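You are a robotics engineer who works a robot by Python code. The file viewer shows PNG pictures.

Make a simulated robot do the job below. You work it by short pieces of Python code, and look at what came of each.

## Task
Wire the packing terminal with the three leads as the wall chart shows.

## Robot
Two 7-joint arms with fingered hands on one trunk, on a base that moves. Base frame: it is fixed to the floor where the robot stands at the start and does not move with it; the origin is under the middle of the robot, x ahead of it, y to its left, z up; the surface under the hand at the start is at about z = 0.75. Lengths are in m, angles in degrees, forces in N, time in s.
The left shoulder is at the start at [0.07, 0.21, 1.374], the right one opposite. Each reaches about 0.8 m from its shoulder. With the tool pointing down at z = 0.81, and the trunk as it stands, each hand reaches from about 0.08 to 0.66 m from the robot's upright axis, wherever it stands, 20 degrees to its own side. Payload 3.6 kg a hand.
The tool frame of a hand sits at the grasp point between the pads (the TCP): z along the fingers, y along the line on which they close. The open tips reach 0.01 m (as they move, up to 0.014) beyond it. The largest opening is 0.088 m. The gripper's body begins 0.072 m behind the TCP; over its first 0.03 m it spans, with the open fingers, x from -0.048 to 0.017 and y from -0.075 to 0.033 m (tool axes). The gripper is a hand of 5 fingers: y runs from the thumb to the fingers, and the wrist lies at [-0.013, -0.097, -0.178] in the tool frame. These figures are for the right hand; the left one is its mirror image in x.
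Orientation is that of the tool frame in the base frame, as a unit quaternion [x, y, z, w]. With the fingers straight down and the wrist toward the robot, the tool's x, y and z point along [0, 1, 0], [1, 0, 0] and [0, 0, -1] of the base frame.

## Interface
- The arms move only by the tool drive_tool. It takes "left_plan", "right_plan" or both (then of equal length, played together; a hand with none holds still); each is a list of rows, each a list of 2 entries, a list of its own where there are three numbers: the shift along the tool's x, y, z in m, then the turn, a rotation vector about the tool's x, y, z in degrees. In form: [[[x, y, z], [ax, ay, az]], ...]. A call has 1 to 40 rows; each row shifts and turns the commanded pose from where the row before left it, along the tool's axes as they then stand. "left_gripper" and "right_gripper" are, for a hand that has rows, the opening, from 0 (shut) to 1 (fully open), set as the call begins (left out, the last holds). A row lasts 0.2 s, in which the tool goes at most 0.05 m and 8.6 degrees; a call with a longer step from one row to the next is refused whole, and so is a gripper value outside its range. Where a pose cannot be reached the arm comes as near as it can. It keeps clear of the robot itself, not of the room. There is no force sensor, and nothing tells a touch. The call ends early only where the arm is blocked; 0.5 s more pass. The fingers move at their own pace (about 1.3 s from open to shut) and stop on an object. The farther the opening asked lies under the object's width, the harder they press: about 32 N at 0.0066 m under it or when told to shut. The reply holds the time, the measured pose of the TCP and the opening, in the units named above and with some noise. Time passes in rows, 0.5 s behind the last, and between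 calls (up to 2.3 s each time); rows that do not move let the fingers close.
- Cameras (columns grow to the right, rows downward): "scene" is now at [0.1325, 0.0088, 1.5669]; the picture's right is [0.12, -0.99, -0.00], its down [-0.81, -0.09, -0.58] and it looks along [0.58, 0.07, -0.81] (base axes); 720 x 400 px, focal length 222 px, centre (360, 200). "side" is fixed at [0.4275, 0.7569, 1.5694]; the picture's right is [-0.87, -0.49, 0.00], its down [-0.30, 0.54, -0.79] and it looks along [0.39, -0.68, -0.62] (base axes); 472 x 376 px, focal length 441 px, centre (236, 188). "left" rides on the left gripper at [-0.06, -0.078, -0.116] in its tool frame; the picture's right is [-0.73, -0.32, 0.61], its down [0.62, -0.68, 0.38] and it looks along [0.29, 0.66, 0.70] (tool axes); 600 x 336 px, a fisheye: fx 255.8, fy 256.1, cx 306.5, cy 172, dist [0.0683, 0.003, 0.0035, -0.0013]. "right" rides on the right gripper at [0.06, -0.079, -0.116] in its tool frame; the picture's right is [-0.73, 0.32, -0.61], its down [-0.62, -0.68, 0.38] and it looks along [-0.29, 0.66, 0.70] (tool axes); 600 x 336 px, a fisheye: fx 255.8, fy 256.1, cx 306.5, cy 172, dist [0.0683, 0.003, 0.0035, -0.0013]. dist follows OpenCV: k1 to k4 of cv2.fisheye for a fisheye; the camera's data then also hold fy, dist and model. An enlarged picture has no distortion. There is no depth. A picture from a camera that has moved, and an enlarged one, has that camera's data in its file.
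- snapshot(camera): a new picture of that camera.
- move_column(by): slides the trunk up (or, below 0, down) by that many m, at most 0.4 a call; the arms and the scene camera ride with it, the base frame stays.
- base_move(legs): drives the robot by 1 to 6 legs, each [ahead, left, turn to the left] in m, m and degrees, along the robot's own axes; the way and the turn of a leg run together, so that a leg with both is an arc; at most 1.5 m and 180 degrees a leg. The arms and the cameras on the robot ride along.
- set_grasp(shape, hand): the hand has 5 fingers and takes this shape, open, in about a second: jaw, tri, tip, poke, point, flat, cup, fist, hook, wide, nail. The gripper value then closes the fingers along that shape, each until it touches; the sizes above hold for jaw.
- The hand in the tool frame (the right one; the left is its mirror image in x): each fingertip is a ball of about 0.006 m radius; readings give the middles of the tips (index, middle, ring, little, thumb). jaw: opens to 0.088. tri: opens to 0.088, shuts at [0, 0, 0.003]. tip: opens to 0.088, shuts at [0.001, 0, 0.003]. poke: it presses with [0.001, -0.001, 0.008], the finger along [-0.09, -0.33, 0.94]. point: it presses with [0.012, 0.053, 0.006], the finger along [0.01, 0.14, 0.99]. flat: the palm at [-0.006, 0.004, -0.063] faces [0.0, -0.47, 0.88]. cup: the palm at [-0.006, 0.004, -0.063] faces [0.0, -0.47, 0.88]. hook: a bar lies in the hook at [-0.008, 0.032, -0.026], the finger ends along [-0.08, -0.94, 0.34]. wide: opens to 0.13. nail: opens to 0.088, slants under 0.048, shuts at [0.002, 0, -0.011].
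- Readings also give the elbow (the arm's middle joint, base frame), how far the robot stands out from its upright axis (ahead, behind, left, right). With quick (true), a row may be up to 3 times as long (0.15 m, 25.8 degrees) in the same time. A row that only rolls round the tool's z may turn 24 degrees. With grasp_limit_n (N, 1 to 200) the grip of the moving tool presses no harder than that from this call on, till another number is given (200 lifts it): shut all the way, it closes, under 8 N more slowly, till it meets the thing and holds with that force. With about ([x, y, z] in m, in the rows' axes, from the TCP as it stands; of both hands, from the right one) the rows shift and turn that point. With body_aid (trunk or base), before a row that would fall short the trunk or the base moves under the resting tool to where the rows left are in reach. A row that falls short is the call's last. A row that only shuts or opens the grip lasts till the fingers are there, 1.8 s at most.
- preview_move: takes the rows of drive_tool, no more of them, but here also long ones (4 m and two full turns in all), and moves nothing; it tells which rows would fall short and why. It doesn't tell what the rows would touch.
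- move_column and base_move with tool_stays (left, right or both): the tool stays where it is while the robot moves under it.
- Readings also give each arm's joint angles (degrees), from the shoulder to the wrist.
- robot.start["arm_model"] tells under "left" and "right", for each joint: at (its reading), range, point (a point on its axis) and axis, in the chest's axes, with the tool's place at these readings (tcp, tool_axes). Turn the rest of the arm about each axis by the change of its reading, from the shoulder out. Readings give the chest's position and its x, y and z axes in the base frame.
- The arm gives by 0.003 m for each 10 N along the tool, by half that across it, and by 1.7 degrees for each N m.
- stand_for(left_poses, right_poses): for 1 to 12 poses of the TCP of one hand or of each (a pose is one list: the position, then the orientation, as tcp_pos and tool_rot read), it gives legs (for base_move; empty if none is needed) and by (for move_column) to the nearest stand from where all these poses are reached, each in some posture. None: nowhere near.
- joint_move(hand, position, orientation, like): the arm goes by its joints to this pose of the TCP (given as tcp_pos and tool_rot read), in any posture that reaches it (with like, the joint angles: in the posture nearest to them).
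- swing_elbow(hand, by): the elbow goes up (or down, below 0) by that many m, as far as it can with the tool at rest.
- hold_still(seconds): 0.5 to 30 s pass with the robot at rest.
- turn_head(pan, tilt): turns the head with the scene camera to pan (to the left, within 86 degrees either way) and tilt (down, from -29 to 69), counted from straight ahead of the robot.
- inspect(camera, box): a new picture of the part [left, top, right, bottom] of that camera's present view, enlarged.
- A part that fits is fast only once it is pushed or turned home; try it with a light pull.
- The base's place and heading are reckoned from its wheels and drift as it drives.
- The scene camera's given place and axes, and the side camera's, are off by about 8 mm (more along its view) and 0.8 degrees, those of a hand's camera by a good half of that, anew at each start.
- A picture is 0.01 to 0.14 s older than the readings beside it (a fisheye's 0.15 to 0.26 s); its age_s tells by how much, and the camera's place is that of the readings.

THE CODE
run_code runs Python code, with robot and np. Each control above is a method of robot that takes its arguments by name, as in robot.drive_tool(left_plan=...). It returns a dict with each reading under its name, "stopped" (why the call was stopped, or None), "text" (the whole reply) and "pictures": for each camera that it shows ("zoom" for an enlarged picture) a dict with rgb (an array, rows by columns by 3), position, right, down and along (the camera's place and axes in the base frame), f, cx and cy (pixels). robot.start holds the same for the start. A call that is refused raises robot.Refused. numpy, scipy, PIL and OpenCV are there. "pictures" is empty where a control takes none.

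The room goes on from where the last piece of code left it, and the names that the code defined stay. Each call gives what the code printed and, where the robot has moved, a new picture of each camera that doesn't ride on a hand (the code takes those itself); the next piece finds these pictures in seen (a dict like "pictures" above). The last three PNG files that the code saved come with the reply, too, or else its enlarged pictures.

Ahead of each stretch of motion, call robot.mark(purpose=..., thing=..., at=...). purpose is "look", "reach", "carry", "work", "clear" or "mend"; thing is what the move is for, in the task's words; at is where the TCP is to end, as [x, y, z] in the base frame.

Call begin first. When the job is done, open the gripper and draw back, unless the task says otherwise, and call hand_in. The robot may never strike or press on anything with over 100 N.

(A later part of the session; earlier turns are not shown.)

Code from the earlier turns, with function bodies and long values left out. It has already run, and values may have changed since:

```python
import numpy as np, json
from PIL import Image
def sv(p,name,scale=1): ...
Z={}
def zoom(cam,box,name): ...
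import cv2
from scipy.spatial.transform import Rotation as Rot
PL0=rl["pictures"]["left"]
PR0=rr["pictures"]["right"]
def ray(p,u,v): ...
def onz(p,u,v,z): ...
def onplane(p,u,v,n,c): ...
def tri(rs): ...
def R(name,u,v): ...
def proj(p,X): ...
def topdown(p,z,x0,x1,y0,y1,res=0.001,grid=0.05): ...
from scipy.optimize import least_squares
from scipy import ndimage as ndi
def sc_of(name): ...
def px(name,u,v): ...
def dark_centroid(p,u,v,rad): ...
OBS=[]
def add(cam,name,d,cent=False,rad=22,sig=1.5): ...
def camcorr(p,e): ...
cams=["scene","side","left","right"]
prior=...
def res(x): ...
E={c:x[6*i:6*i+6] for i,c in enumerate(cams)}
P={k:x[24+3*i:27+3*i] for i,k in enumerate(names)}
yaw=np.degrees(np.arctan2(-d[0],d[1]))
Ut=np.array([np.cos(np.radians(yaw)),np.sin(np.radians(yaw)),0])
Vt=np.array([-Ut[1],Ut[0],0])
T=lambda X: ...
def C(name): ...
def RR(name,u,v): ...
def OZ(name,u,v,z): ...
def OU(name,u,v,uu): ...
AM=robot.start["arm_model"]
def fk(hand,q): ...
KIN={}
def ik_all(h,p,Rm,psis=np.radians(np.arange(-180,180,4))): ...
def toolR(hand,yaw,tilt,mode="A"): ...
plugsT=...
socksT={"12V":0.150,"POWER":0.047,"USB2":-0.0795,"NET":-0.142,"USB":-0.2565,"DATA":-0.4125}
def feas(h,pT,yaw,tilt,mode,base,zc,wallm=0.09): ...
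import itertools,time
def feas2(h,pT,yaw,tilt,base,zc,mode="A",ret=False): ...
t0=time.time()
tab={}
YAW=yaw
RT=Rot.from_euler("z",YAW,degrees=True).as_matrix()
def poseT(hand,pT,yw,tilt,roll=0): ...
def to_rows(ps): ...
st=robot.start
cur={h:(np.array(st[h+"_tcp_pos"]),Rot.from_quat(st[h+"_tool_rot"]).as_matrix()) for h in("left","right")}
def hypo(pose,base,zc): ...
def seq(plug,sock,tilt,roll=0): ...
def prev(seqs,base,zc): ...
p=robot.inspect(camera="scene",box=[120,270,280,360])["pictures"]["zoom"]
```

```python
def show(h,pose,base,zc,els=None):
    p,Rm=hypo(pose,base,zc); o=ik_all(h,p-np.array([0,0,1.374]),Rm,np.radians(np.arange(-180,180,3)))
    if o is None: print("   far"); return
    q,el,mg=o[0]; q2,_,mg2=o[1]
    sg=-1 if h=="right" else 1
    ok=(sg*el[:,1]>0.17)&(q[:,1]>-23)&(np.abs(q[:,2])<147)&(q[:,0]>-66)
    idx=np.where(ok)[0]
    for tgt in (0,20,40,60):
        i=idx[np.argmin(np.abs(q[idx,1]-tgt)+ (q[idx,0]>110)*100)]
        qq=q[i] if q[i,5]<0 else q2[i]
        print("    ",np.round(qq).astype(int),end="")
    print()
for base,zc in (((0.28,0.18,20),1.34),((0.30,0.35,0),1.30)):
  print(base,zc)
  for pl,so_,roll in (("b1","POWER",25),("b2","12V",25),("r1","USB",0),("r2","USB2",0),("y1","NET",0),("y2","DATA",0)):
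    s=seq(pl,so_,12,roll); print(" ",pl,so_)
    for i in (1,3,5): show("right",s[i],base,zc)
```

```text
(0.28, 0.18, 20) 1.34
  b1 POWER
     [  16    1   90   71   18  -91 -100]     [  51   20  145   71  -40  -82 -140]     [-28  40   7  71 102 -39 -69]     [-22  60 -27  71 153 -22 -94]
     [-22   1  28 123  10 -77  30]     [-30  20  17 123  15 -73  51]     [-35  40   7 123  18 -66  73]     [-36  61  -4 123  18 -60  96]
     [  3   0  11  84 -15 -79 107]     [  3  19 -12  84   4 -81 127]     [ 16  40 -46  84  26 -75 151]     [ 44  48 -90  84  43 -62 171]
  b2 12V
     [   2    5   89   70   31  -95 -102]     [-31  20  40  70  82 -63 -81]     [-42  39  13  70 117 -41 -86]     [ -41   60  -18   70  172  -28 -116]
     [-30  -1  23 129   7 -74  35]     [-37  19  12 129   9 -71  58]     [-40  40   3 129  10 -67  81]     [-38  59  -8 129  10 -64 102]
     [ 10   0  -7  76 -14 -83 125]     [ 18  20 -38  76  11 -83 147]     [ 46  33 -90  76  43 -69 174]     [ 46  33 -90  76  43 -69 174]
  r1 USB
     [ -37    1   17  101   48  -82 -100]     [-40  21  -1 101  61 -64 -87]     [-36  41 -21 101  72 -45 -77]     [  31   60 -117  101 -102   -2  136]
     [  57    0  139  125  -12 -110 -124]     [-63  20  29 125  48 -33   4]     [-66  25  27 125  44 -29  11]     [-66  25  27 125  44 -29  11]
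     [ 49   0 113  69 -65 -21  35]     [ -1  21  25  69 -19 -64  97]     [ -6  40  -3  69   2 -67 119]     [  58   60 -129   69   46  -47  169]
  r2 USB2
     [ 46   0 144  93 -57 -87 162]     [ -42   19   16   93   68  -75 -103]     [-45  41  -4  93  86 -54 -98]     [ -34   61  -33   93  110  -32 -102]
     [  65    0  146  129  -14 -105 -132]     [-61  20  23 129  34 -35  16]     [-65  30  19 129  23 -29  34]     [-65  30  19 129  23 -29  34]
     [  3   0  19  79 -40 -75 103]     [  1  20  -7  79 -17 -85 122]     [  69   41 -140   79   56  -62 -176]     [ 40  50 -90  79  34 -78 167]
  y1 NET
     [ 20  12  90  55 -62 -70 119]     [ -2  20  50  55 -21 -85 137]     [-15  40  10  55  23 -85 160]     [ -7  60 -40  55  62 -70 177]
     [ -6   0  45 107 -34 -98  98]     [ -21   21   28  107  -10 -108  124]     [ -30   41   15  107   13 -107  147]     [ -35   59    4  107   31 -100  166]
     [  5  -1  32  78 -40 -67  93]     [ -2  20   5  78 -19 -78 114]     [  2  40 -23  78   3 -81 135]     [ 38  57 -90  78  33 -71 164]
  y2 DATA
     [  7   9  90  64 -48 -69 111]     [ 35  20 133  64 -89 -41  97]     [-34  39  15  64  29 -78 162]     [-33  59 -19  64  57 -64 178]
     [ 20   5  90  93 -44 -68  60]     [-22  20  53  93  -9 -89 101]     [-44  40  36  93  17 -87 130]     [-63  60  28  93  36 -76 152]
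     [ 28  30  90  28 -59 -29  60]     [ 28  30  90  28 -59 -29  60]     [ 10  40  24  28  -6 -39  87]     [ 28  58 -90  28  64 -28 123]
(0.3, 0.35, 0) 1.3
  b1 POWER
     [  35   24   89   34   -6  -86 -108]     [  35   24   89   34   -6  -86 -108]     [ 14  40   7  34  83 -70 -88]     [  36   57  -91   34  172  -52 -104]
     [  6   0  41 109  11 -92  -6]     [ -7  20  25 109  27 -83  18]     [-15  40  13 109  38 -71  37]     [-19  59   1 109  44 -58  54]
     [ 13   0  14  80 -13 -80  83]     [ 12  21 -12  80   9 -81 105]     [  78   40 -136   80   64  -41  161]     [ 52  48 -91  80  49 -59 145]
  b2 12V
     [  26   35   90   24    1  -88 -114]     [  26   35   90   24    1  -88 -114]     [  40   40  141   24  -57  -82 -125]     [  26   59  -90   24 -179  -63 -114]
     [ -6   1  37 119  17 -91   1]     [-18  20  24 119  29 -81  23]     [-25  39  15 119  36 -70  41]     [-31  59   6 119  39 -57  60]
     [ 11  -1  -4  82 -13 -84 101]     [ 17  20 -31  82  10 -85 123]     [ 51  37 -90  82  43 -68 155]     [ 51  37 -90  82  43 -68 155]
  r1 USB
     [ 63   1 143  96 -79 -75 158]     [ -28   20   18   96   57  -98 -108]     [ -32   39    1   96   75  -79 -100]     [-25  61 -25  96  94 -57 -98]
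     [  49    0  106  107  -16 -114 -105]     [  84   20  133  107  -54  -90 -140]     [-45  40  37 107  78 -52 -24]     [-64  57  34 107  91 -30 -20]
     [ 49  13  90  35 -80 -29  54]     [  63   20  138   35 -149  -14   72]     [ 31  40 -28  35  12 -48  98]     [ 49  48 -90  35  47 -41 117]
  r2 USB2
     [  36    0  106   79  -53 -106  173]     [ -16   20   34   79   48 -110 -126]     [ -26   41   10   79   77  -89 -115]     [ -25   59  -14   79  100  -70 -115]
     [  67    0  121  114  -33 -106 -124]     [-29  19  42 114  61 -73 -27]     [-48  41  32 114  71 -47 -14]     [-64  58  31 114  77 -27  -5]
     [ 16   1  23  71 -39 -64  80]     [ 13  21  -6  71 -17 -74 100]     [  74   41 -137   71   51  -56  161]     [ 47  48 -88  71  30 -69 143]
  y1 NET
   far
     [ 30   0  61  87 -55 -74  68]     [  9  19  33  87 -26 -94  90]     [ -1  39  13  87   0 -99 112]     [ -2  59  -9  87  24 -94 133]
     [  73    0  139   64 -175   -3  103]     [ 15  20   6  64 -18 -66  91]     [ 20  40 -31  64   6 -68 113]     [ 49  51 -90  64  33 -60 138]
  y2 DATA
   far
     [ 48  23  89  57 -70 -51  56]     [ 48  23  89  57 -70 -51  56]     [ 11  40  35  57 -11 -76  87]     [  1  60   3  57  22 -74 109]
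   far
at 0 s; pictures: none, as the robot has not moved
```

```python
def seq(plug,sock,tilt,roll=0,first=None):
    a,b,y=plugsT[plug]; v=socksT[sock]
    s=[]
    if first is not None: s.append(poseT("right",first[0],first[1],tilt))
    return s+[poseT("right",(a,b,0.85),y,tilt),poseT("right",(a,b,0.762),y,tilt),poseT("right",(a,b,0.83),y,tilt),
      poseT("right",((a+0.72)/2,(b+v)/2,0.87),y/2,tilt,roll/2),poseT("right",(0.73,v,0.80),0,tilt,roll),poseT("right",(0.795,v,0.795),0,tilt,roll),poseT("right",(0.76,v,0.86),0,tilt,roll)]
t0=time.time()
good={"blk":[],"red":[],"yel":[]}
for bu,bv,bh,zc in itertools.product((0.27,),(0.05,0.15,0.25),(-10,5,20),(1.27,1.33)):
    base=(bu,bv,bh)
    a=prev([seq("b1","POWER",12,20),seq("b2","12V",12,20,((0.66,-0.02,0.88),90))],base,zc)
    b=prev([seq("r1","USB",12,0,((0.55,-0.1,0.9),100)),seq("r2","USB2",12,0,((0.62,-0.1,0.88),90))],base,zc)
    c=prev([seq("y1","NET",12,0,((0.7,-0.2,0.9),0)),seq("y2","DATA",12)],base,zc)
    f=lambda t:"OK" if t.startswith("every") else t[29:110]
    print(base,zc,"\n  B",f(a),"\n  R",f(b),"\n  Y",f(c))
print(time.time()-t0)
```

```text
(0.27, 0.05, -10) 1.27 
  B row 13, 14, 15 (row 13: the arm would meet the robot's body; short by 0.022 m and 
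  R row 14, 15, 16 (row 14: the arm would meet the robot's body; short by 0.053 m and 
  Y row 1, 2, 3, 4, 5, 6, 9, 10, 11, 12, 13 (row 1: joint 6, 7 at its end (1 is at th
(0.27, 0.05, -10) 1.33 
  B row 6, 13, 14, 15 (row 6: the arm would meet the robot's body; short by 0.026 m a 
  R row 14, 15, 16 (row 14: the arm would meet the robot's body; short by 0.031 m and 
  Y row 1, 2, 3, 4, 5, 6, 9, 10, 11, 12, 13 (row 1: joint 6, 7 at its end (1 is at th
(0.27, 0.05, 5) 1.27 
  B row 5, 6, 7, 8, 13, 14, 15 (row 5: joint 6, 7 at its end (1 is at the shoulder);  
  R row 1, 2, 8, 9, 14, 15, 16 (row 1: joint 4 at its end (1 is at the shoulder); sho 
  Y row 1, 2, 3, 4, 5, 6, 7, 8, 9, 10, 11, 12, 13 (row 1: joint 3, 6, 7 at its end (1
(0.27, 0.05, 5) 1.33 
  B row 5, 7, 8, 14, 15 (row 5: joint 6, 7 at its end (1 is at the shoulder); short b 
  R row 14, 15, 16 (row 14: the arm would meet the robot's body; short by 0.024 m and 
  Y row 1, 2, 3, 4, 5, 6, 7, 8, 9, 10, 11, 12, 13 (row 1: joint 6, 7 at its end (1 is
(0.27, 0.05, 20) 1.27 
  B row 5, 6, 7, 8, 13, 14, 15 (row 5: joint 6, 7 at its end (1 is at the shoulder);  
  R row 1, 2, 8, 9, 14, 15, 16 (row 1: joint 4 at its end (1 is at the shoulder); sho 
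  Y row 1, 2, 3, 4, 5, 6, 7, 8, 9, 10, 11, 12, 13 (row 1: joint 3, 6 at its end (1 is
(0.27, 0.05, 20) 1.33 
  B row 5, 6, 7, 8, 13, 14, 15 (row 5: the arm would meet the robot's body; short by  
  R row 14, 15, 16 (row 14: the arm would meet the robot's body; short by 0.019 m and 
  Y row 1, 2, 3, 4, 5, 6, 7, 8, 9, 10, 11, 12, 13 (row 1: joint 3, 6 at its end (1 is
(0.27, 0.15, -10) 1.27 
  B row 9 (row 9: joint 3 at its end (1 is at the shoulder); short by 0.035 m and 6.0 
  R OK 
  Y row 2, 3, 4, 5, 6, 9, 10, 11, 12 (row 2: joint 6, 7 at its end (1 is at the shoul
(0.27, 0.15, -10) 1.33 
  B row 14 (row 14: the arm would meet the robot's body; short by 0.032 m and 0.0 deg 
  R row 16 (row 16: the arm would meet the robot's body; short by 0.043 m and 0.0 deg 
  Y row 2, 3, 4, 5, 6, 9, 10, 11, 12, 14 (row 2: joint 6, 7 at its end (1 is at the s
(0.27, 0.15, 5) 1.27 
  B row 5, 7, 9, 13, 14, 15 (row 5: joint 6, 7 at its end (1 is at the shoulder); sho 
  R row 14, 15, 16 (row 14: the arm would meet the robot's body; short by 0.019 m and 
  Y row 1, 2, 3, 4, 5, 6, 9, 10, 11, 12 (row 1: joint 3, 6, 7 at its end (1 is at the
(0.27, 0.15, 5) 1.33 
  B row 9, 10, 11, 13, 15 (row 9: joint 7 at its end (1 is at the shoulder); short by 
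  R row 16 (row 16: the arm would meet the robot's body; short by 0.029 m and 0.0 deg 
  Y row 2, 3, 4, 5, 6, 9, 10, 11, 12 (row 2: joint 6, 7 at its end (1 is at the shoul
(0.27, 0.15, 20) 1.27 
  B row 5, 6, 7, 8, 10, 12, 13, 14, 15 (row 5: joint 6, 7 at its end (1 is at the sho 
  R row 14, 15, 16 (row 14: the arm would meet the robot's body; short by 0.014 m and 
  Y row 1, 2, 3, 4, 5, 6, 8, 9, 10, 11, 12 (row 1: joint 3, 6 at its end (1 is at the
(0.27, 0.15, 20) 1.33 
  B row 5, 7, 8, 9, 10, 11, 12, 13, 14, 15 (row 5: joint 6, 7 at its end (1 is at the 
  R row 16 (row 16: the arm would meet the robot's body; short by 0.014 m and 0.0 deg 
  Y row 1, 2, 3, 4, 5, 6, 8, 9, 10, 11, 12 (row 1: joint 6, 7 at its end (1 is at the
(0.27, 0.25, -10) 1.27 
  B row 9 (row 9: joint 3 at its end (1 is at the shoulder); short by 0.095 m and 17. 
  R OK 
  Y row 9, 14, 15 (row 9: joint 6, 7 at its end (1 is at the shoulder); short by 0.05
(0.27, 0.25, -10) 1.33 
  B OK 
  R OK 
  Y row 3, 13, 14, 15 (row 3: the arm is stretched; short by 0.03 m and 0.0 degrees; 
(0.27, 0.25, 5) 1.27 
  B row 9, 13, 15 (row 9: the arm can't take that pose from this posture; short by 0. 
  R OK 
  Y row 2, 5, 14 (row 2: joint 6, 7 at its end (1 is at the shoulder); short by 0.03 
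(0.27, 0.25, 5) 1.33 
  B row 9 (row 9: the arm can't take that pose from this posture; short by 0.103 m an 
  R OK 
  Y row 14, 15 (row 14: the arm is stretched; short by 0.065 m and 0.0 degrees; anoth
(0.27, 0.25, 20) 1.27 
  B row 9, 13, 14, 15 (row 9: joint 7 at its end (1 is at the shoulder); short by 0.1 
  R OK 
  Y row 3, 4, 5, 6, 7, 8, 9 (row 3: joint 3, 7 at its end (1 is at the shoulder); sho
(0.27, 0.25, 20) 1.33 
  B row 7, 8, 13, 14, 15 (row 7: the arm would meet the robot's body; short by 0.038  
  R OK 
  Y row 14 (row 14: the arm is stretched; short by 0.056 m and 0.0 degrees; another p
58.33772397041321
at 0 s; pictures: scene, side
```

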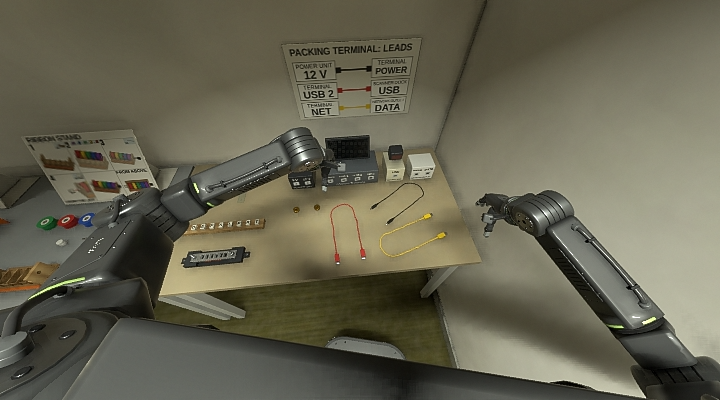

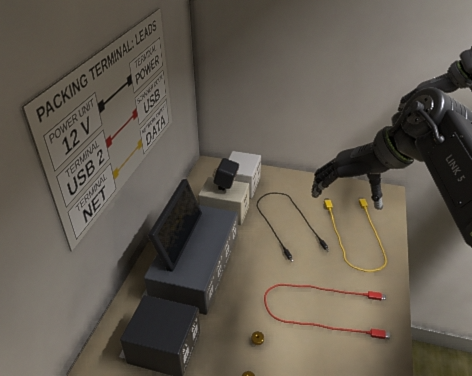

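```python
t0=time.time()
f=lambda t:"OK" if t.startswith("every") else t[29:95]
for bu,bv,bh,zc in itertools.product((0.31,),(0.23,0.29),(-8,2,12),(1.29,1.33,1.37)):
    base=(bu,bv,bh)
    a=prev([seq("b1","POWER",12,10),seq("b2","12V",12,10,((0.66,0.02,0.86),110))],base,zc)
    b=prev([seq("r1","USB",12,0,((0.58,-0.05,0.9),100)),seq("r2","USB2",12,0,((0.62,-0.1,0.88),90))],base,zc)
    c=prev([seq("y1","NET",12,0,((0.7,-0.2,0.9),20)),seq("y2","DATA",12)],base,zc)
    print(base,zc,"| B",f(a),"| R",f(b),"| Y",f(c))
print(time.time()-t0)
```

```text
(0.31, 0.23, -8) 1.29 | B row 5, 7, 13, 14, 15 (row 5: joint 6, 7 at its end (1 is at the sh | R OK | Y row 5, 6, 7, 8, 9, 14 (row 5: the arm would meet the robot's body;
(0.31, 0.23, -8) 1.33 | B row 13, 15 (row 13: joint 6, 7 at its end (1 is at the shoulder);  | R OK | Y row 5, 6, 14 (row 5: the arm would meet the robot's body; short by
(0.31, 0.23, -8) 1.37 | B row 15 (row 15: joint 6, 7 at its end (1 is at the shoulder); shor | R OK | Y row 3, 13, 14, 15 (row 3: the arm is stretched; short by 0.015 m a
(0.31, 0.23, 2) 1.29 | B row 5, 6, 7, 8, 13, 14, 15 (row 5: the arm would meet the robot's  | R row 16 (row 16: the arm would meet the robot's body; short by 0.02 | Y row 5, 6, 7, 8, 9 (row 5: the arm would meet the robot's body; sho
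(0.31, 0.23, 2) 1.33 | B row 7, 8, 12, 13, 14, 15 (row 7: the arm would meet the robot's bo | R OK | Y row 14 (row 14: the arm is stretched; short by 0.015 m and 0.0 deg
(0.31, 0.23, 2) 1.37 | B row 7, 12, 13, 14, 15 (row 7: the arm would meet the robot's body; | R OK | Y row 14, 15 (row 14: the arm is stretched; short by 0.059 m and 0.0
(0.31, 0.23, 12) 1.29 | B row 5, 6, 7, 8, 13, 14, 15 (row 5: the arm would meet the robot's  | R row 16 (row 16: the arm would meet the robot's body; short by 0.01 | Y OK
(0.31, 0.23, 12) 1.33 | B row 7, 8, 9, 12, 13, 14, 15 (row 7: the arm would meet the robot's | R OK | Y OK
(0.31, 0.23, 12) 1.37 | B row 7, 13, 14, 15 (row 7: the arm would meet the robot's body; sho | R OK | Y row 14 (row 14: the arm is stretched; short by 0.045 m and 0.0 deg
(0.31, 0.29, -8) 1.29 | B row 13, 15 (row 13: joint 6, 7 at its end (1 is at the shoulder);  | R OK | Y row 14, 15 (row 14: the arm is stretched; short by 0.063 m and 0.0
(0.31, 0.29, -8) 1.33 | B row 13, 15 (row 13: joint 6, 7 at its end (1 is at the shoulder);  | R OK | Y row 3, 13, 14, 15 (row 3: the arm is stretched; short by 0.022 m a
(0.31, 0.29, -8) 1.37 | B OK | R row 7 (row 7: the arm is stretched; short by 0.012 m and 0.0 degre | Y row 3, 4, 10, 13, 14, 15 (row 3: the arm is stretched; short by 0.
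(0.31, 0.29, 2) 1.29 | B row 5, 6, 7, 8, 13, 14, 15 (row 5: the arm would meet the robot's  | R OK | Y row 14 (row 14: the arm is stretched; short by 0.039 m and 0.0 deg
(0.31, 0.29, 2) 1.33 | B row 7, 8, 12, 13, 14, 15 (row 7: the arm would meet the robot's bo | R OK | Y row 13, 14, 15 (row 13: the arm is stretched; short by 0.011 m and
(0.31, 0.29, 2) 1.37 | B row 12, 13, 14, 15 (row 12: joint 3, 5 at its end (1 is at the sho | R OK | Y row 3, 4, 10, 13, 14, 15 (row 3: the arm is stretched; short by 0.
(0.31, 0.29, 12) 1.29 | B row 5, 6, 7, 8, 13, 14, 15 (row 5: the arm would meet the robot's  | R OK | Y row 14 (row 14: the arm is stretched; short by 0.028 m and 0.0 deg
(0.31, 0.29, 12) 1.33 | B row 7, 9, 12, 13, 14, 15 (row 7: the arm would meet the robot's bo | R OK | Y row 13, 14, 15 (row 13: the arm is stretched; short by 0.005 m and
(0.31, 0.29, 12) 1.37 | B row 15 (row 15: the arm would meet the robot's body; short by 0.03 | R OK | Y row 3, 10, 13, 14, 15 (row 3: the arm is stretched; short by 0.033
52.964802980422974
at 0 s; pictures: scene, side
```

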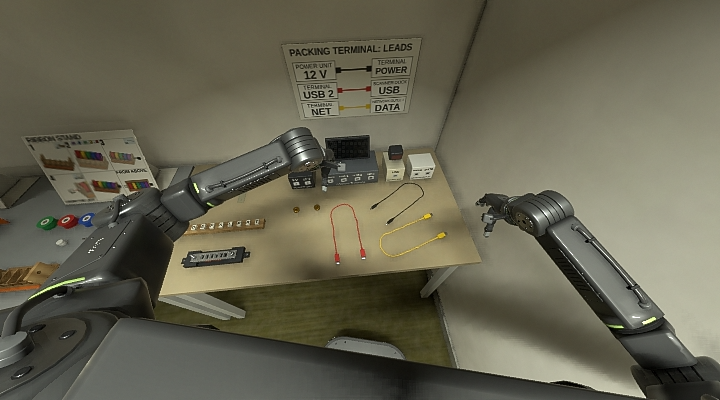

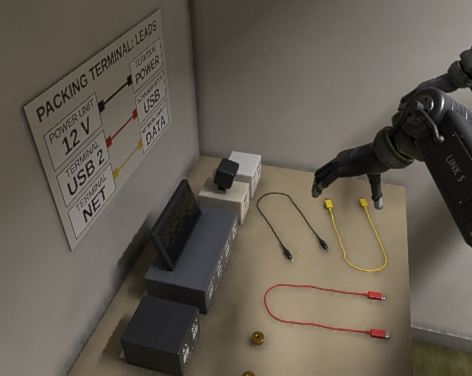

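```python
for bu,bv,bh,zc in itertools.product((0.24,0.27),(0.25,0.30),(-13.4,),(1.31,1.34,1.374)):
    base=(bu,bv,bh)
    a=prev([seq("b1","POWER",12,10),seq("b2","12V",12,10,((0.66,0.02,0.86),110))],base,zc)
    a0=prev([seq("b1","POWER",12,0),seq("b2","12V",12,0,((0.66,0.02,0.86),110))],base,zc)
    b=prev([seq("r1","USB",12,0,((0.58,-0.05,0.9),100)),seq("r2","USB2",12,0,((0.62,-0.1,0.88),90))],base,zc)
    print(base,zc,"| B",f(a),"| B0",f(a0),"| R",f(b))
# camera mounts in the tool frame
def mount(h,p):
    pt,Rt=cur[h]; Rc=np.array([p["right"],p["down"],p["along"]]).T
    return Rt.T@(p["position"]-pt),Rt.T@Rc
MT={"left":mount("left",PL0),"right":mount("right",PR0)}
print(MT)
def cam_at(h,pose):
    p=dict(PL0); t,Rc=MT[h]; p["position"]=pose[0]+pose[1]@t; p["right"],p["down"],p["along"]=(pose[1]@Rc).T
    return p
def Rz(a): return Rot.from_euler("z",a,degrees=True).as_matrix()
def obspose(pT,hd,lean):
    """left hand: y axis heading hd (table frame), fingers leaned toward it by lean"""
    y=np.array([np.cos(np.radians(hd)),np.sin(np.radians(hd)),0]); up=np.array([0,0,1.])
    z=np.sin(np.radians(lean))*y-np.cos(np.radians(lean))*up; y2=np.cos(np.radians(lean))*y+np.sin(np.radians(lean))*up
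    return RT@np.array(pT,float),RT@np.column_stack([np.cross(y2,z),y2,z])
for pT,hd,lean in (((0.70,0.42,0.85),-60,20),((0.70,0.42,0.85),-45,20),((0.68,0.42,0.85),-60,35),((0.68,0.42,0.85),-45,35),((0.68,0.42,0.85),-30,35)):
    po=obspose(pT,hd,lean); c=cam_at("left",po)
    print(pT,hd,lean,"cam",T(c["position"]),{k:np.round(proj(c,P[k])[0]).tolist() for k in socksT},feas2("left",pT,0,0,(0.26,0.27,-13.4),1.34))
```

```text
(0.24, 0.25, -13.4) 1.31 | B row 14 (row 14: the arm is stretched; short by 0.022 m and 0.0 deg | B0 row 6, 14, 15 (row 6: the arm is stretched; short by 0.005 m and 0 | R row 7 (row 7: the arm is stretched; short by 0.027 m and 0.0 degre
(0.24, 0.25, -13.4) 1.34 | B row 2, 6, 14, 15 (row 2: the arm is stretched; short by 0.011 m an | B0 row 2, 6, 13, 14, 15 (row 2: the arm is stretched; short by 0.011  | R row 7, 8, 15 (row 7: the arm is stretched; short by 0.048 m and 0.
(0.24, 0.25, -13.4) 1.374 | B row 2, 3, 6, 10, 13, 14, 15 (row 2: the arm is stretched; short by | B0 row 2, 3, 5, 6, 7, 10, 13, 14, 15 (row 2: the arm is stretched; sh | R row 6, 7, 8, 15 (row 6: the arm is stretched; short by 0.008 m and
(0.24, 0.3, -13.4) 1.31 | B row 2 (row 2: the arm is stretched; short by 0.021 m and 0.0 degre | B0 row 2, 14 (row 2: the arm is stretched; short by 0.021 m and 0.0 d | R row 7, 8 (row 7: the arm is stretched; short by 0.049 m and 0.0 de
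(0.24, 0.3, -13.4) 1.34 | B row 2, 3, 6, 10, 14 (row 2: the arm is stretched; short by 0.052 m | B0 row 2, 3, 6, 10, 14, 15 (row 2: the arm is stretched; short by 0.0 | R row 6, 7, 8, 15 (row 6: the arm is stretched; short by 0.004 m and
(0.24, 0.3, -13.4) 1.374 | B row 2, 3, 6, 10, 11, 14, 15 (row 2: the arm is stretched; short by | B0 row 2, 3, 6, 10, 11, 13, 14, 15 (row 2: the arm is stretched; shor | R row 6, 7, 8, 15, 16 (row 6: the arm is stretched; short by 0.023 m
(0.27, 0.25, -13.4) 1.31 | B OK | B0 row 14 (row 14: the arm would meet the robot's body; short by 0.02 | R OK
(0.27, 0.25, -13.4) 1.34 | B row 14 (row 14: the arm would meet the robot's body; short by 0.01 | B0 row 14, 15 (row 14: the arm would meet the robot's body; short by  | R row 7 (row 7: the arm is stretched; short by 0.021 m and 0.0 degre
(0.27, 0.25, -13.4) 1.374 | B row 2, 6, 14 (row 2: the arm is stretched; short by 0.021 m and 0. | B0 row 2, 6, 13, 14, 15 (row 2: the arm is stretched; short by 0.021  | R row 7, 8, 15 (row 7: the arm is stretched; short by 0.049 m and 0.
(0.27, 0.3, -13.4) 1.31 | B OK | B0 OK | R row 7 (row 7: the arm is stretched; short by 0.021 m and 0.0 degre
(0.27, 0.3, -13.4) 1.34 | B row 2, 10 (row 2: the arm is stretched; short by 0.022 m and 0.0 d | B0 row 2, 7, 8, 10, 13, 14, 15 (row 2: the arm is stretched; short by | R row 7, 8 (row 7: the arm is stretched; short by 0.044 m and 0.0 de
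(0.27, 0.3, -13.4) 1.374 | B row 2, 3, 10, 11, 14 (row 2: the arm is stretched; short by 0.058  | B0 row 2, 3, 6, 10, 11, 13, 14, 15 (row 2: the arm is stretched; shor | R row 6, 7, 8, 15 (row 6: the arm is stretched; short by 0.006 m and
{'left': (array([-0.0617, -0.0778, -0.1177]), array([[-0.7262,  0.6233,  0.2898],
       [-0.3242, -0.6823,  0.6552],
       [ 0.6062,  0.3818,  0.6976]])), 'right': (array([ 0.0607, -0.0798, -0.1172]), array([[-0.7258, -0.6233, -0.2908],
       [ 0.3237, -0.6825,  0.6552],
       [-0.6069,  0.3815,  0.6972]]))}
(0.7, 0.42, 0.85) -60 20 cam [0.5899 0.4873 0.934 ] {'12V': [330.0, 108.0], 'POWER': [341.0, 77.0], 'USB2': [351.0, 51.0], 'NET': [354.0, 41.0], 'USB': [360.0, 26.0], 'DATA': [365.0, 12.0]} -4
(0.7, 0.42, 0.85) -45 20 cam [0.5762 0.4565 0.934 ] {'12V': [367.0, 80.0], 'POWER': [384.0, 46.0], 'USB2': [399.0, 17.0], 'NET': [405.0, 6.0], 'USB': [413.0, -10.0], 'DATA': [421.0, -27.0]} -4
(0.68, 0.42, 0.85) -60 35 cam [0.5609 0.5028 0.9018] {'12V': [352.0, 148.0], 'POWER': [367.0, 121.0], 'USB2': [380.0, 97.0], 'NET': [385.0, 88.0], 'USB': [392.0, 75.0], 'DATA': [399.0, 61.0]} 0
(0.68, 0.42, 0.85) -45 35 cam [0.5436 0.4692 0.9018] {'12V': [388.0, 120.0], 'POWER': [408.0, 90.0], 'USB2': [426.0, 63.0], 'NET': [432.0, 53.0], 'USB': [442.0, 37.0], 'DATA': [452.0, 22.0]} 0
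(0.68, 0.42, 0.85) -30 35 cam [0.5355 0.4322 0.9018] {'12V': [428.0, 93.0], 'POWER': [455.0, 59.0], 'USB2': [478.0, 29.0], 'NET': [486.0, 17.0], 'USB': [499.0, -1.0], 'DATA': [512.0, -19.0]} 0
at 0 s; pictures: scene, side
```

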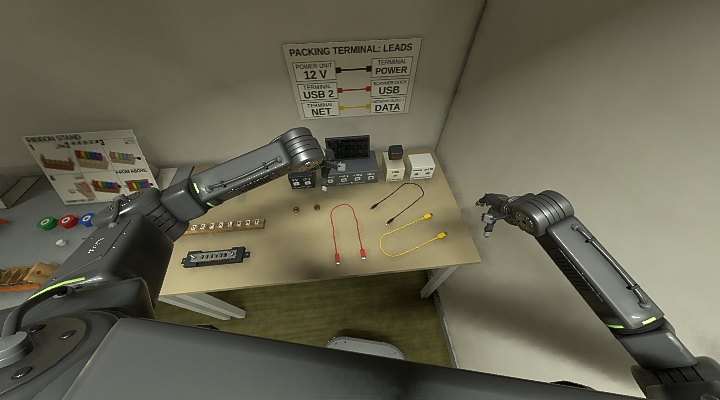

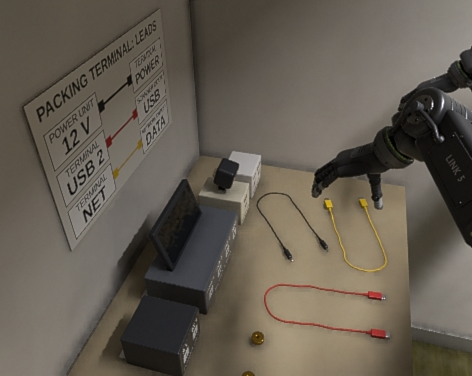

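```python
LOG=[]
def upd(r,quiet=False):
    global last
    last=r
    for h in ("left","right"):
        if h+"_tcp_pos" in r: cur[h]=(np.array(r[h+"_tcp_pos"]),Rot.from_quat(r[h+"_tool_rot"]).as_matrix())
    LOG.append({k:v for k,v in r.items() if k!="pictures"})
    if not quiet:
        print("t",r.get("t"),"stopped",r["stopped"],"| R",T(cur["right"][0]),"w",r.get("right_width"),r.get("right_joint angles"),"| L",T(cur["left"][0]),"chest",r.get("chest position"))
    return r
b1=RT@np.array([0.680,-0.145,0.762])
robot.mark(purpose="reach",thing="black lead's first plug",at=b1.tolist())
r=upd(robot.base_move(legs=[[0.211,0.328,1.2]])); print(r["text"])
if not r["stopped"]:
    r=upd(robot.move_column(by=-0.06))
    r=upd(robot.set_grasp(shape="tri",hand="right")); print(r["text"])
```

```text
t 2.9 stopped None | R [ 0.6947 -0.1073  1.0379] w 0.0878 [11.8, 49.2, -21.3, 115.2, 30.9, -70.6, 34.7] | L [0.8411 0.3147 1.095 ] chest [0.2066, 0.3302, 1.3744]
t: 2.9
left_tcp_pos: [0.7455, 0.5008, 1.095]
left_tool_rot: [0.699, 0.715, -0.002, -0.001]
left_width: 0.0879
left_shape: jaw
left_fingertips: [[-0.0053, 0.0491, 0.0025], [0.0098, 0.0503, 0.0031], [0.0229, 0.0502, 0.0005], [0.0362, 0.0475, -0.0159], [-0.0002, -0.0498, 0.0012]]
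left_joint angles: [53.3, 43.7, -62.6, 109.9, 34.5, -78.7, 58.8]
left_elbow: [0.4623, 0.7381, 1.2392]
right_tcp_pos: [0.7007, 0.0564, 1.0379]
right_tool_rot: [0.7, 0.714, -0.001, -0.002]
right_width: 0.0878
right_shape: jaw
right_fingertips: [[0.0054, 0.0493, 0.0021], [-0.0093, 0.0492, 0.0034], [-0.0229, 0.0494, 0.0008], [-0.0354, 0.0483, -0.016], [0.0003, -0.0506, 0.0015]]
right_joint angles: [11.8, 49.2, -21.3, 115.2, 30.9, -70.6, 34.7]
right_elbow: [0.3533, -0.1042, 1.1751]
trunk travel left (down, up): [-0.91, 0.03]
robot x, y, heading: [0.2048, 0.3254, 1.3]
stands out: [0.61, 0.267, 0.478, 0.514]
chest position: [0.2066, 0.3302, 1.3744]
chest axes: [[0.9998, 0.0218, -0.0032], [-0.0218, 0.9998, -0.0006], [0.0032, 0.0007, 1.0]]
head pan, tilt: [6.7, 54.1]
t 4.3 stopped None | R [ 0.6935 -0.1095  0.9782] w 0.0878 [11.7, 49.4, -21.2, 115.4, 31.0, -70.7, 34.8] | L [0.8391 0.3145 1.0348] chest [0.2057, 0.328, 1.3146]
t 5.2 stopped None | R [ 0.6944 -0.1073  0.9777] w 0.0863 [11.8, 49.2, -21.3, 115.3, 30.8, -70.6, 34.8] | L [0.8393 0.3143 1.0344] chest [0.2059, 0.328, 1.3146]
t: 5.2
left_tcp_pos: [0.7438, 0.5, 1.0344]
left_tool_rot: [0.699, 0.715, -0.001, -0.001]
left_width: 0.0879
left_shape: jaw
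left_fingertips: [[-0.0053, 0.0491, 0.0025], [0.0098, 0.0503, 0.0031], [0.0229, 0.0502, 0.0005], [0.0362, 0.0475, -0.0159], [-0.0002, -0.0498, 0.0012]]
left_joint angles: [53.2, 43.7, -62.5, 109.8, 34.5, -78.7, 58.7]
left_elbow: [0.4639, 0.7351, 1.1824]
right_tcp_pos: [0.7004, 0.0563, 0.9777]
right_tool_rot: [0.7, 0.714, 0.0, -0.001]
right_width: 0.0863
right_shape: tri
right_fingertips: [[0.0069, 0.0493, 0.0021], [-0.0067, 0.05, 0.0035], [-0.0213, -0.0071, -0.0421], [-0.03, -0.0077, -0.0459], [0.0003, -0.0506, 0.0015]]
right_joint angles: [11.8, 49.2, -21.3, 115.3, 30.8, -70.6, 34.8]
right_elbow: [0.3501, -0.105, 1.1176]
trunk travel left (down, up): [-0.85, 0.09]
robot x, y, heading: [0.2048, 0.3253, 1.2]
stands out: [0.61, 0.267, 0.477, 0.515]
chest position: [0.2059, 0.328, 1.3146]
chest axes: [[0.9998, 0.0217, -0.0024], [-0.0217, 0.9998, 0.0003], [0.0025, -0.0003, 1.0]]
head pan, tilt: [6.7, 54.1]
at 5 s; pictures: scene, side
```

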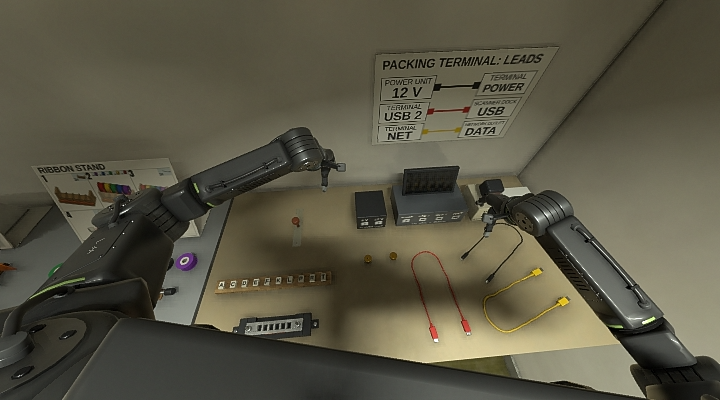

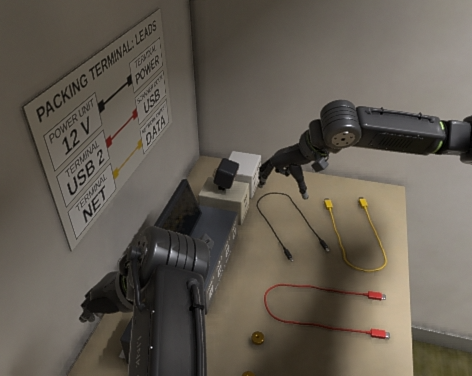

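```python
def snap(cam):
    return robot.snapshot(camera=cam)["pictures"][cam]
PR1=snap("right"); PL1=snap("left")
print(mount("right",PR1)); print(mount("left",PL1))
sv(PR1,"r.png",1.6); sv(PL1,"l.png",1.6)
SIZE={"left":(600,336),"right":(600,336),"scene":(720,400),"side":(472,376)}
def zoom_at(cam,full,X,half=None,name=None):
    u,v=proj(camcorr(full,E[cam]),X)[0]; W,H=SIZE[cam]
    if not(0<=u<W and 0<=v<H): return None
    hw,hh={"left":(45,45),"right":(45,45),"scene":(60,33),"side":(39,31)}[cam]
    if half: hw=hh=half
    box=[int(max(0,u-hw)),int(max(0,v-hh)),int(min(W,u+hw)),int(min(H,v+hh))]
    p=robot.inspect(camera=cam,box=box)["pictures"]["zoom"]; p["cam"]=cam
    if name: Z[name]=p
    return p
tips=np.array(last["right_fingertips"]); pt,Rt=cur["right"]
a=zoom_at("right",PR1,pt+Rt@tips[0],35,"R_idx"); b=zoom_at("right",PR1,pt+Rt@tips[4],35,"R_thb")
ims=[]
for p in (a,b):
    im=p["rgb"].copy(); c=camcorr(p,E["right"])
    for tp in tips[[0,1,4]]:
        X=pt+Rt@tp; u,v=proj(c,X)[0]
        d=X-c["position"]; d/=np.linalg.norm(d); e1=np.cross(d,[0,0,1]); e1/=np.linalg.norm(e1); e2=np.cross(d,e1)
        an=np.linspace(0,2*np.pi,60); uv=proj(c,X+0.006*(np.outer(np.cos(an),e1)+np.outer(np.sin(an),e2)))
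        for w in uv: cv2.circle(im,(int(w[0]),int(w[1])),1,(255,0,0),-1)
    ims.append(im); print(p["f"],p["cx"],p["cy"])
Image.fromarray(np.hstack(ims)).save("tips.png")
```

```text
(array([ 0.0588, -0.0796, -0.1174]), array([[-0.7252, -0.6246, -0.2898],
       [ 0.3247, -0.6815,  0.6559],
       [-0.6071,  0.3815,  0.697 ]]))
(array([-0.0618, -0.0777, -0.1174]), array([[-0.7267,  0.6229,  0.2897],
       [-0.324 , -0.6825,  0.6552],
       [ 0.6058,  0.3824,  0.6978]]))
2155.8 235.0 446.6
1727.5 624.4 -591.3
at 5 s; pictures: r.png, l.png, tips.png
```

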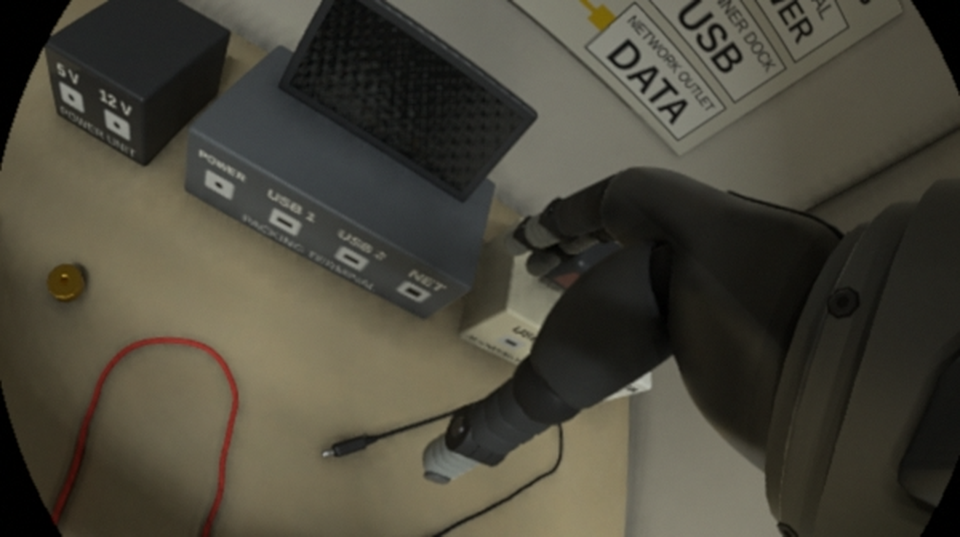

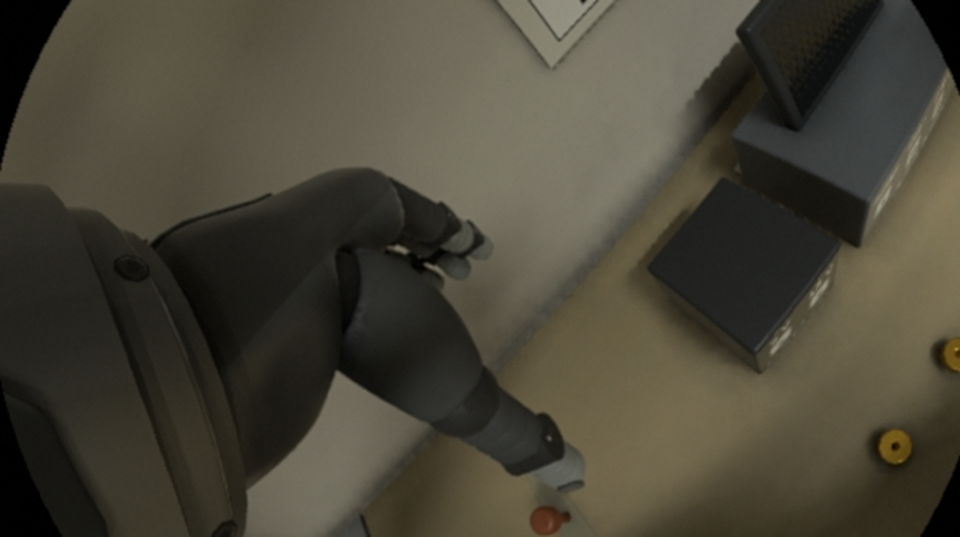

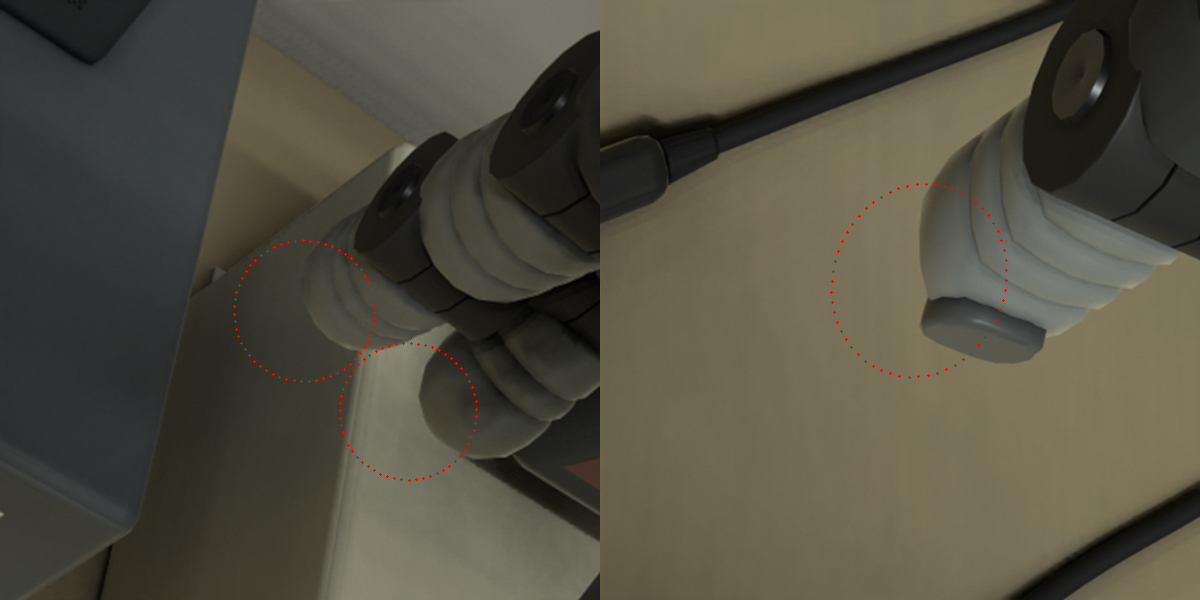

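```python
SOCK=["5V","12V","POWER","USB1","USB2","NET","USB","PHONE","DATA"]
def rectify(c,X,half=0.016,res_=0.0002):
    a=np.arange(-half,half+1e-9,res_); A,B=np.meshgrid(a,a)
    pts=X+np.outer(-A.ravel(),Vt)+np.outer(-B.ravel(),[0,0,1])
    uv=proj(c,pts).reshape(*A.shape,2).astype(np.float32)
    return cv2.remap(c["rgb"],uv[...,0],uv[...,1],cv2.INTER_CUBIC,borderValue=(255,0,255)),a
HOLE={"5V":(7.3,7.3),"12V":(7.3,7.3),"POWER":(7.3,7.3),"USB1":(13.8,6.2),"USB2":(13.8,6.2),"USB":(13.8,6.2),"NET":(13.6,10),"PHONE":(13.6,10),"DATA":(13.6,10)}
def find_hole(p,k,X,half=0.024):
    c=camcorr(p,E[p["cam"]]); im,a=rectify(c,X,half); g=im.astype(np.float32).mean(-1)
    w,h=HOLE[k]; n=int(9.5/0.2); yy,xx=np.mgrid[-n:n+1,-n:n+1]*0.2
    tp=(np.hypot(xx,yy)>w/2) if w==h else ((abs(xx)>w/2)|(abs(yy)>h/2))
    m=cv2.matchTemplate(g,cv2.GaussianBlur(tp.astype(np.float32),(0,0),1.5),cv2.TM_CCOEFF_NORMED)
    j,i=np.unravel_index(np.argmax(m),m.shape); s=m[j,i]; j+=n; i+=n
    win=g[j-n:j+n+1,i-n:i+n+1]; lo=np.percentile(win[~tp],30); hi=np.median(win[tp])
    wt=np.clip(((hi-win)/(hi-lo+1e-6)-0.3)/0.4,0,1)*ndi.binary_dilation(~tp,iterations=6)
    cy,cx=ndi.center_of_mass(wt); ii=i-n+cx; jj=j-n+cy
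    if not np.isfinite(ii): return None,0,im,0
    Xh=X-Vt*(a[0]+ii*0.0002)-np.array([0,0,1])*(a[0]+jj*0.0002)
    im=im.copy(); cv2.drawMarker(im,(int(round(ii)),int(round(jj))),(255,0,0),cv2.MARKER_CROSS,10,1)
    return proj(c,Xh)[0],s,im,wt.sum()*0.04/((~tp).sum()*0.04)
STAND=1; VIEW=[0]
OB=[dict(cam=c,pic={k:v for k,v in Z[n].items() if k!="rgb"},pt=k,uv=(u,v),sig=s,stand=0,view=c+"0") for c,n,k,u,v,s in OBS]
def addob(p,k,uv,sig,view):
    OB.append(dict(cam=p["cam"],pic={k2:v for k2,v in p.items() if k2!="rgb"},pt=k,uv=tuple(uv),sig=sig,stand=STAND,view=view))
def survey(cam,keys=SOCK,tiles=None,minscore=0.85):
    VIEW[0]+=1; view=f"{cam}{VIEW[0]}"; full=snap(cam); out=[]
    for k in keys:
        d=full["position"]-P[k]; dist=np.linalg.norm(d)
        if -(d@Ut)/dist<0.15: continue
        p=zoom_at(cam,full,P[k])
        if p is None: continue
        uv,s,im,ar=find_hole(p,k,P[k]); ok=uv is not None and s>minscore and 0.75<ar<1.3
        if ok:
            addob(p,k,uv,max(0.6,0.00012*p["f"]/dist),view)
        out.append(f"{k}:{s:.2f}/{ar:.2f}{'' if ok else ' X'}")
        if tiles is not None:
            cv2.putText(im,f"{cam} {k}{'' if ok else ' X'}",(3,14),0,0.5,(0,255,0),1); tiles.append(cv2.resize(im,(160,160),interpolation=cv2.INTER_AREA))
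    print(view," ".join(out)); return view,full
def sheet(tiles,name,n=7):
    t=list(tiles)
    while len(t)%n: t.append(np.zeros_like(t[0]))
    Image.fromarray(np.vstack([np.hstack(t[i:i+n]) for i in range(0,len(t),n)])).save(name)
tl=[]; vR1,_=survey("right",tiles=tl); vS1,_=survey("scene",tiles=tl); sheet(tl,"holes.png")
```

```text
right1 5V:0.97/0.81 12V:0.98/0.84 POWER:0.98/0.85 USB1:0.99/0.93 USB2:0.99/0.93 NET:0.98/0.91 USB:0.99/0.95 PHONE:0.13/0.65 X DATA:0.28/0.72 X
scene2 5V:0.97/0.84 12V:0.97/0.85 POWER:0.98/0.86 USB1:0.98/0.93 USB2:0.98/0.93 NET:0.97/0.91 USB:0.43/1.33 X PHONE:0.43/0.79 X DATA:0.46/0.81 X
at 5 s; pictures: holes.png
```

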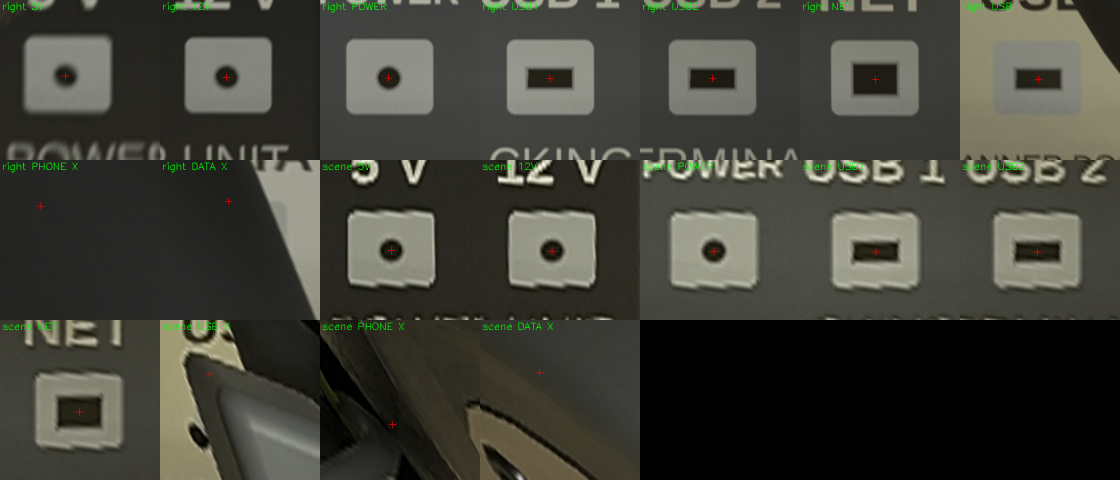

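```python
MOUNTS={"right":[MT["right"],mount("right",PR1)],"left":[MT["left"],mount("left",PL1)]}
def mean_mount(h):
    t=np.mean([m[0] for m in MOUNTS[h]],0); Rc=Rot.from_matrix([m[1] for m in MOUNTS[h]]).mean().as_matrix(); return t,Rc
def tool_from_cam(h,p):
    t,Rc=mean_mount(h); Rw=Rot.from_matrix(np.array([p["right"],p["down"],p["along"]]).T).as_matrix()
    Rt=Rw@Rc.T; return np.array(p["position"])-Rt@t,Rt
TIPOB=[("right",{k:v for k,v in Z["R_idx"].items() if k!="rgb"},tips[0],(376,292),12),("right",{k:v for k,v in Z["R_idx"].items() if k!="rgb"},tips[1],(484,395),10),("right",{k:v for k,v in Z["R_thb"].items() if k!="rgb"},tips[4],(408,265),15)]
ODO={}
def BA(verbose=True,posn=0.0003,rotn=0.04):
    global E,P,Ut,Vt,RT,YAW,ODO,VE
    names=sorted({o["pt"] for o in OB}); names=[k for k in names if len({o["view"] for o in OB if o["pt"]==k})>1]
    obs=[o for o in OB if o["pt"] in names]
    stands=sorted({o["stand"] for o in obs}-{STAND}); views=sorted({o["view"] for o in obs if o["cam"]!="side"})
    iS=24; iV=iS+3*len(stands); iP=iV+6*len(views)
    for k in names:
        if k not in P: P[k]=tri([ray(camcorr(o["pic"],E[o["cam"]]),*o["uv"]) for o in obs if o["pt"]==k])[0]
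    x0=np.concatenate([E[c] for c in cams]+[ODO.get(s,np.zeros(3)) for s in stands]+[np.zeros(6*len(views))]+[P[k] for k in names])
    ci=np.array([cams.index(o["cam"]) for o in obs]); pi=np.array([names.index(o["pt"]) for o in obs])
    vi=np.array([views.index(o["view"]) if o["cam"]!="side" else len(views) for o in obs])
    si=np.array([stands.index(0 if o["cam"]=="side" else o["stand"]) if (o["cam"]=="side" or o["stand"]!=STAND) else len(stands) for o in obs])
    Rn=Rot.from_matrix([np.array([o["pic"]["right"],o["pic"]["down"],o["pic"]["along"]]).T for o in obs]); pos=np.array([o["pic"]["position"] for o in obs])
    F=np.array([o["pic"]["f"] for o in obs]); cxy=np.array([[o["pic"]["cx"],o["pic"]["cy"]] for o in obs]); uv=np.array([o["uv"] for o in obs]); sg=np.array([o["sig"] for o in obs])
    pr=np.array([prior[c] for c in cams]); pv=np.array([posn]*3+[np.radians(rotn)]*3)
    tipc=[]
    for h,p,tp,u,s in TIPOB:
        t,Rc=mean_mount(h); tipc.append((cams.index(h),Rc.T@(tp-t),p["f"],np.array([p["cx"],p["cy"]]),np.array(u),s))
    def fun(x):
        Ec=x[:24].reshape(4,6); od=np.vstack([x[iS:iV].reshape(-1,3),np.zeros(3)]); ve=np.vstack([x[iV:iP].reshape(-1,6),np.zeros(6)]); Pp=x[iP:].reshape(-1,3)
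        o=od[si]; X=Rot.from_rotvec(np.outer(o[:,2],[0,0,1])).apply(Pp[pi])+np.column_stack([o[:,:2],np.zeros(len(o))])
        e=Ec[ci]+ve[vi]; c=Rot.from_rotvec(e[:,3:]).inv().apply(Rn.inv().apply(X-pos)-e[:,:3])
        r=[((c[:,:2]/c[:,2:]*F[:,None]+cxy-uv)/sg[:,None]).ravel(),(Ec/pr).ravel(),(ve[:-1]/pv).ravel(),(od[:-1]/[.01,.01,.02]).ravel()]
        for i,Xc,f_,cc,u,s in tipc:
            c=Rot.from_rotvec(Ec[i,3:]).inv().apply(Xc-Ec[i,:3]); r.append((c[:2]/c[2]*f_+cc-u)/s)
        g=lambda k:Pp[names.index(k)]
        r.append(np.array([g(k)[2]-g("NET")[2] for k in ("POWER","USB1","USB2")]+[g("PHONE")[2]-g("DATA")[2],g("5V")[2]-g("12V")[2]])/.0002)
        r.append(np.array([g("r1boot")[2]-g("r2boot")[2],g("y1boot")[2]-g("y2boot")[2],g("b1boot")[2]-g("b2boot")[2],g("r1boot")[2]-g("b1boot")[2]+0.001,g("y1boot")[2]-g("b1boot")[2]])/[.0004,.0004,.0004,.001,.0015])
        return np.concatenate(r)
    so=least_squares(fun,x0,x_scale=0.01,loss="soft_l1",f_scale=2.0); x=so.x
    E={c:x[6*i:6*i+6] for i,c in enumerate(cams)}; ODO={s:x[iS+3*i:iS+3*i+3] for i,s in enumerate(stands)}
    VE={v:x[iV+6*i:iV+6*i+6] for i,v in enumerate(views)}
    for i,k in enumerate(names): P[k]=x[iP+3*i:iP+3*i+3]
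    d=P["POWER"]-P["NET"]; YAW=np.degrees(np.arctan2(-d[0],d[1])); RT=Rz(YAW); Ut=RT[:,0].copy(); Vt=RT[:,1].copy()
    if verbose:
        sd=np.sqrt(np.diag(np.linalg.inv(so.jac.T@so.jac)))
        rr=so.fun[:2*len(obs)].reshape(-1,2); print("rms",np.sqrt((rr**2).mean()),"yaw",YAW,"odo",ODO)
        for i in np.argsort(-np.abs(rr).max(1))[:3]: print("  worst",obs[i]["view"],obs[i]["pt"],rr[i])
        for i,c in enumerate(cams): print(c,E[c][:3]*1000,np.degrees(E[c][3:]),"sd",sd[6*i:6*i+3]*1000)
        print("view errs mm",np.abs(x[iV:iP].reshape(-1,6)[:,:3]).max()*1000,np.degrees(np.abs(x[iV:iP].reshape(-1,6)[:,3:]).max()))
        if verbose==True:
            for i,k in enumerate(names): print(f"{k:7s}",T(P[k]),sd[iP+3*i:iP+3*i+3]*1000)
BA()
p=zoom_at("right",PR1,(P["b1tip"]+P["b1boot"])/2,35,"R_b1"); sv(p,"a.png",1.5)
```

```text
rms 0.3711174450725727 yaw 13.17709057787695 odo {0: array([ 0.0014, -0.0034, -0.0003])}
  worst side0 b2boot [-1.1643 -1.566 ]
  worst right0 b1boot [ 0.0202 -1.0239]
  worst scene0 b2boot [-0.8736  0.4125]
scene [1.073  0.5348 0.9989] [ 0.241  -0.7407 -0.2995] sd [2.3682 3.0407 3.5346]
side [-0.6231 -0.5467 14.8014] [0.1672 0.4782 0.7575] sd [4.1566 3.6295 6.7786]
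left [-2.1435  3.4737  4.1956] [-0.0991 -0.0797 -0.2198] sd [2.3837 2.0726 1.984 ]
right [-3.4923  4.1378 -0.0912] [ 0.2412 -0.2832  0.5533] sd [0.7559 0.8239 1.81  ]
view errs mm 0.07537493533100652 0.017475443363969723
12V     [0.8118 0.1585 0.7922] [1.9543 1.6556 2.6814]
5V      [0.8118 0.2101 0.7922] [1.9689 1.9396 2.6839]
DATA    [ 0.8113 -0.4013  0.793 ] [3.0052 2.4325 2.9133]
NET     [ 0.8119 -0.1326  0.7922] [2.2597 1.1407 2.7028]
PHONE   [ 0.8113 -0.3479  0.793 ] [2.8474 2.1312 2.9104]
POWER   [0.8119 0.0555 0.7922] [1.9777 1.2209 2.6985]
USB     [ 0.8115 -0.2463  0.7927] [2.4843 1.6059 2.7422]
USB1    [ 0.8119 -0.0069  0.7922] [2.0497 1.0367 2.7109]
USB2    [ 0.8119 -0.0702  0.7923] [2.1406 1.0042 2.7083]
b1boot  [ 0.6878 -0.1512  0.7589] [1.9372 1.4287 3.1694]
b1tip   [ 0.6611 -0.1113  0.7584] [1.7605 1.354  3.1665]
b2boot  [ 0.6065 -0.2071  0.7588] [1.7764 1.8426 3.1794]
b2tip   [ 0.5796 -0.1676  0.7592] [1.6371 1.74   3.2611]
r1boot  [0.4792 0.044  0.759 ] [1.609  1.5833 3.2036]
r2boot  [ 0.488  -0.0546  0.759 ] [1.5041 1.6639 3.2184]
y1boot  [ 0.5905 -0.3225  0.7593] [2.078  2.3765 3.4048]
y2boot  [ 0.4967 -0.3535  0.7593] [1.9532 2.7847 3.4307]
at 5 s; pictures: a.png
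```

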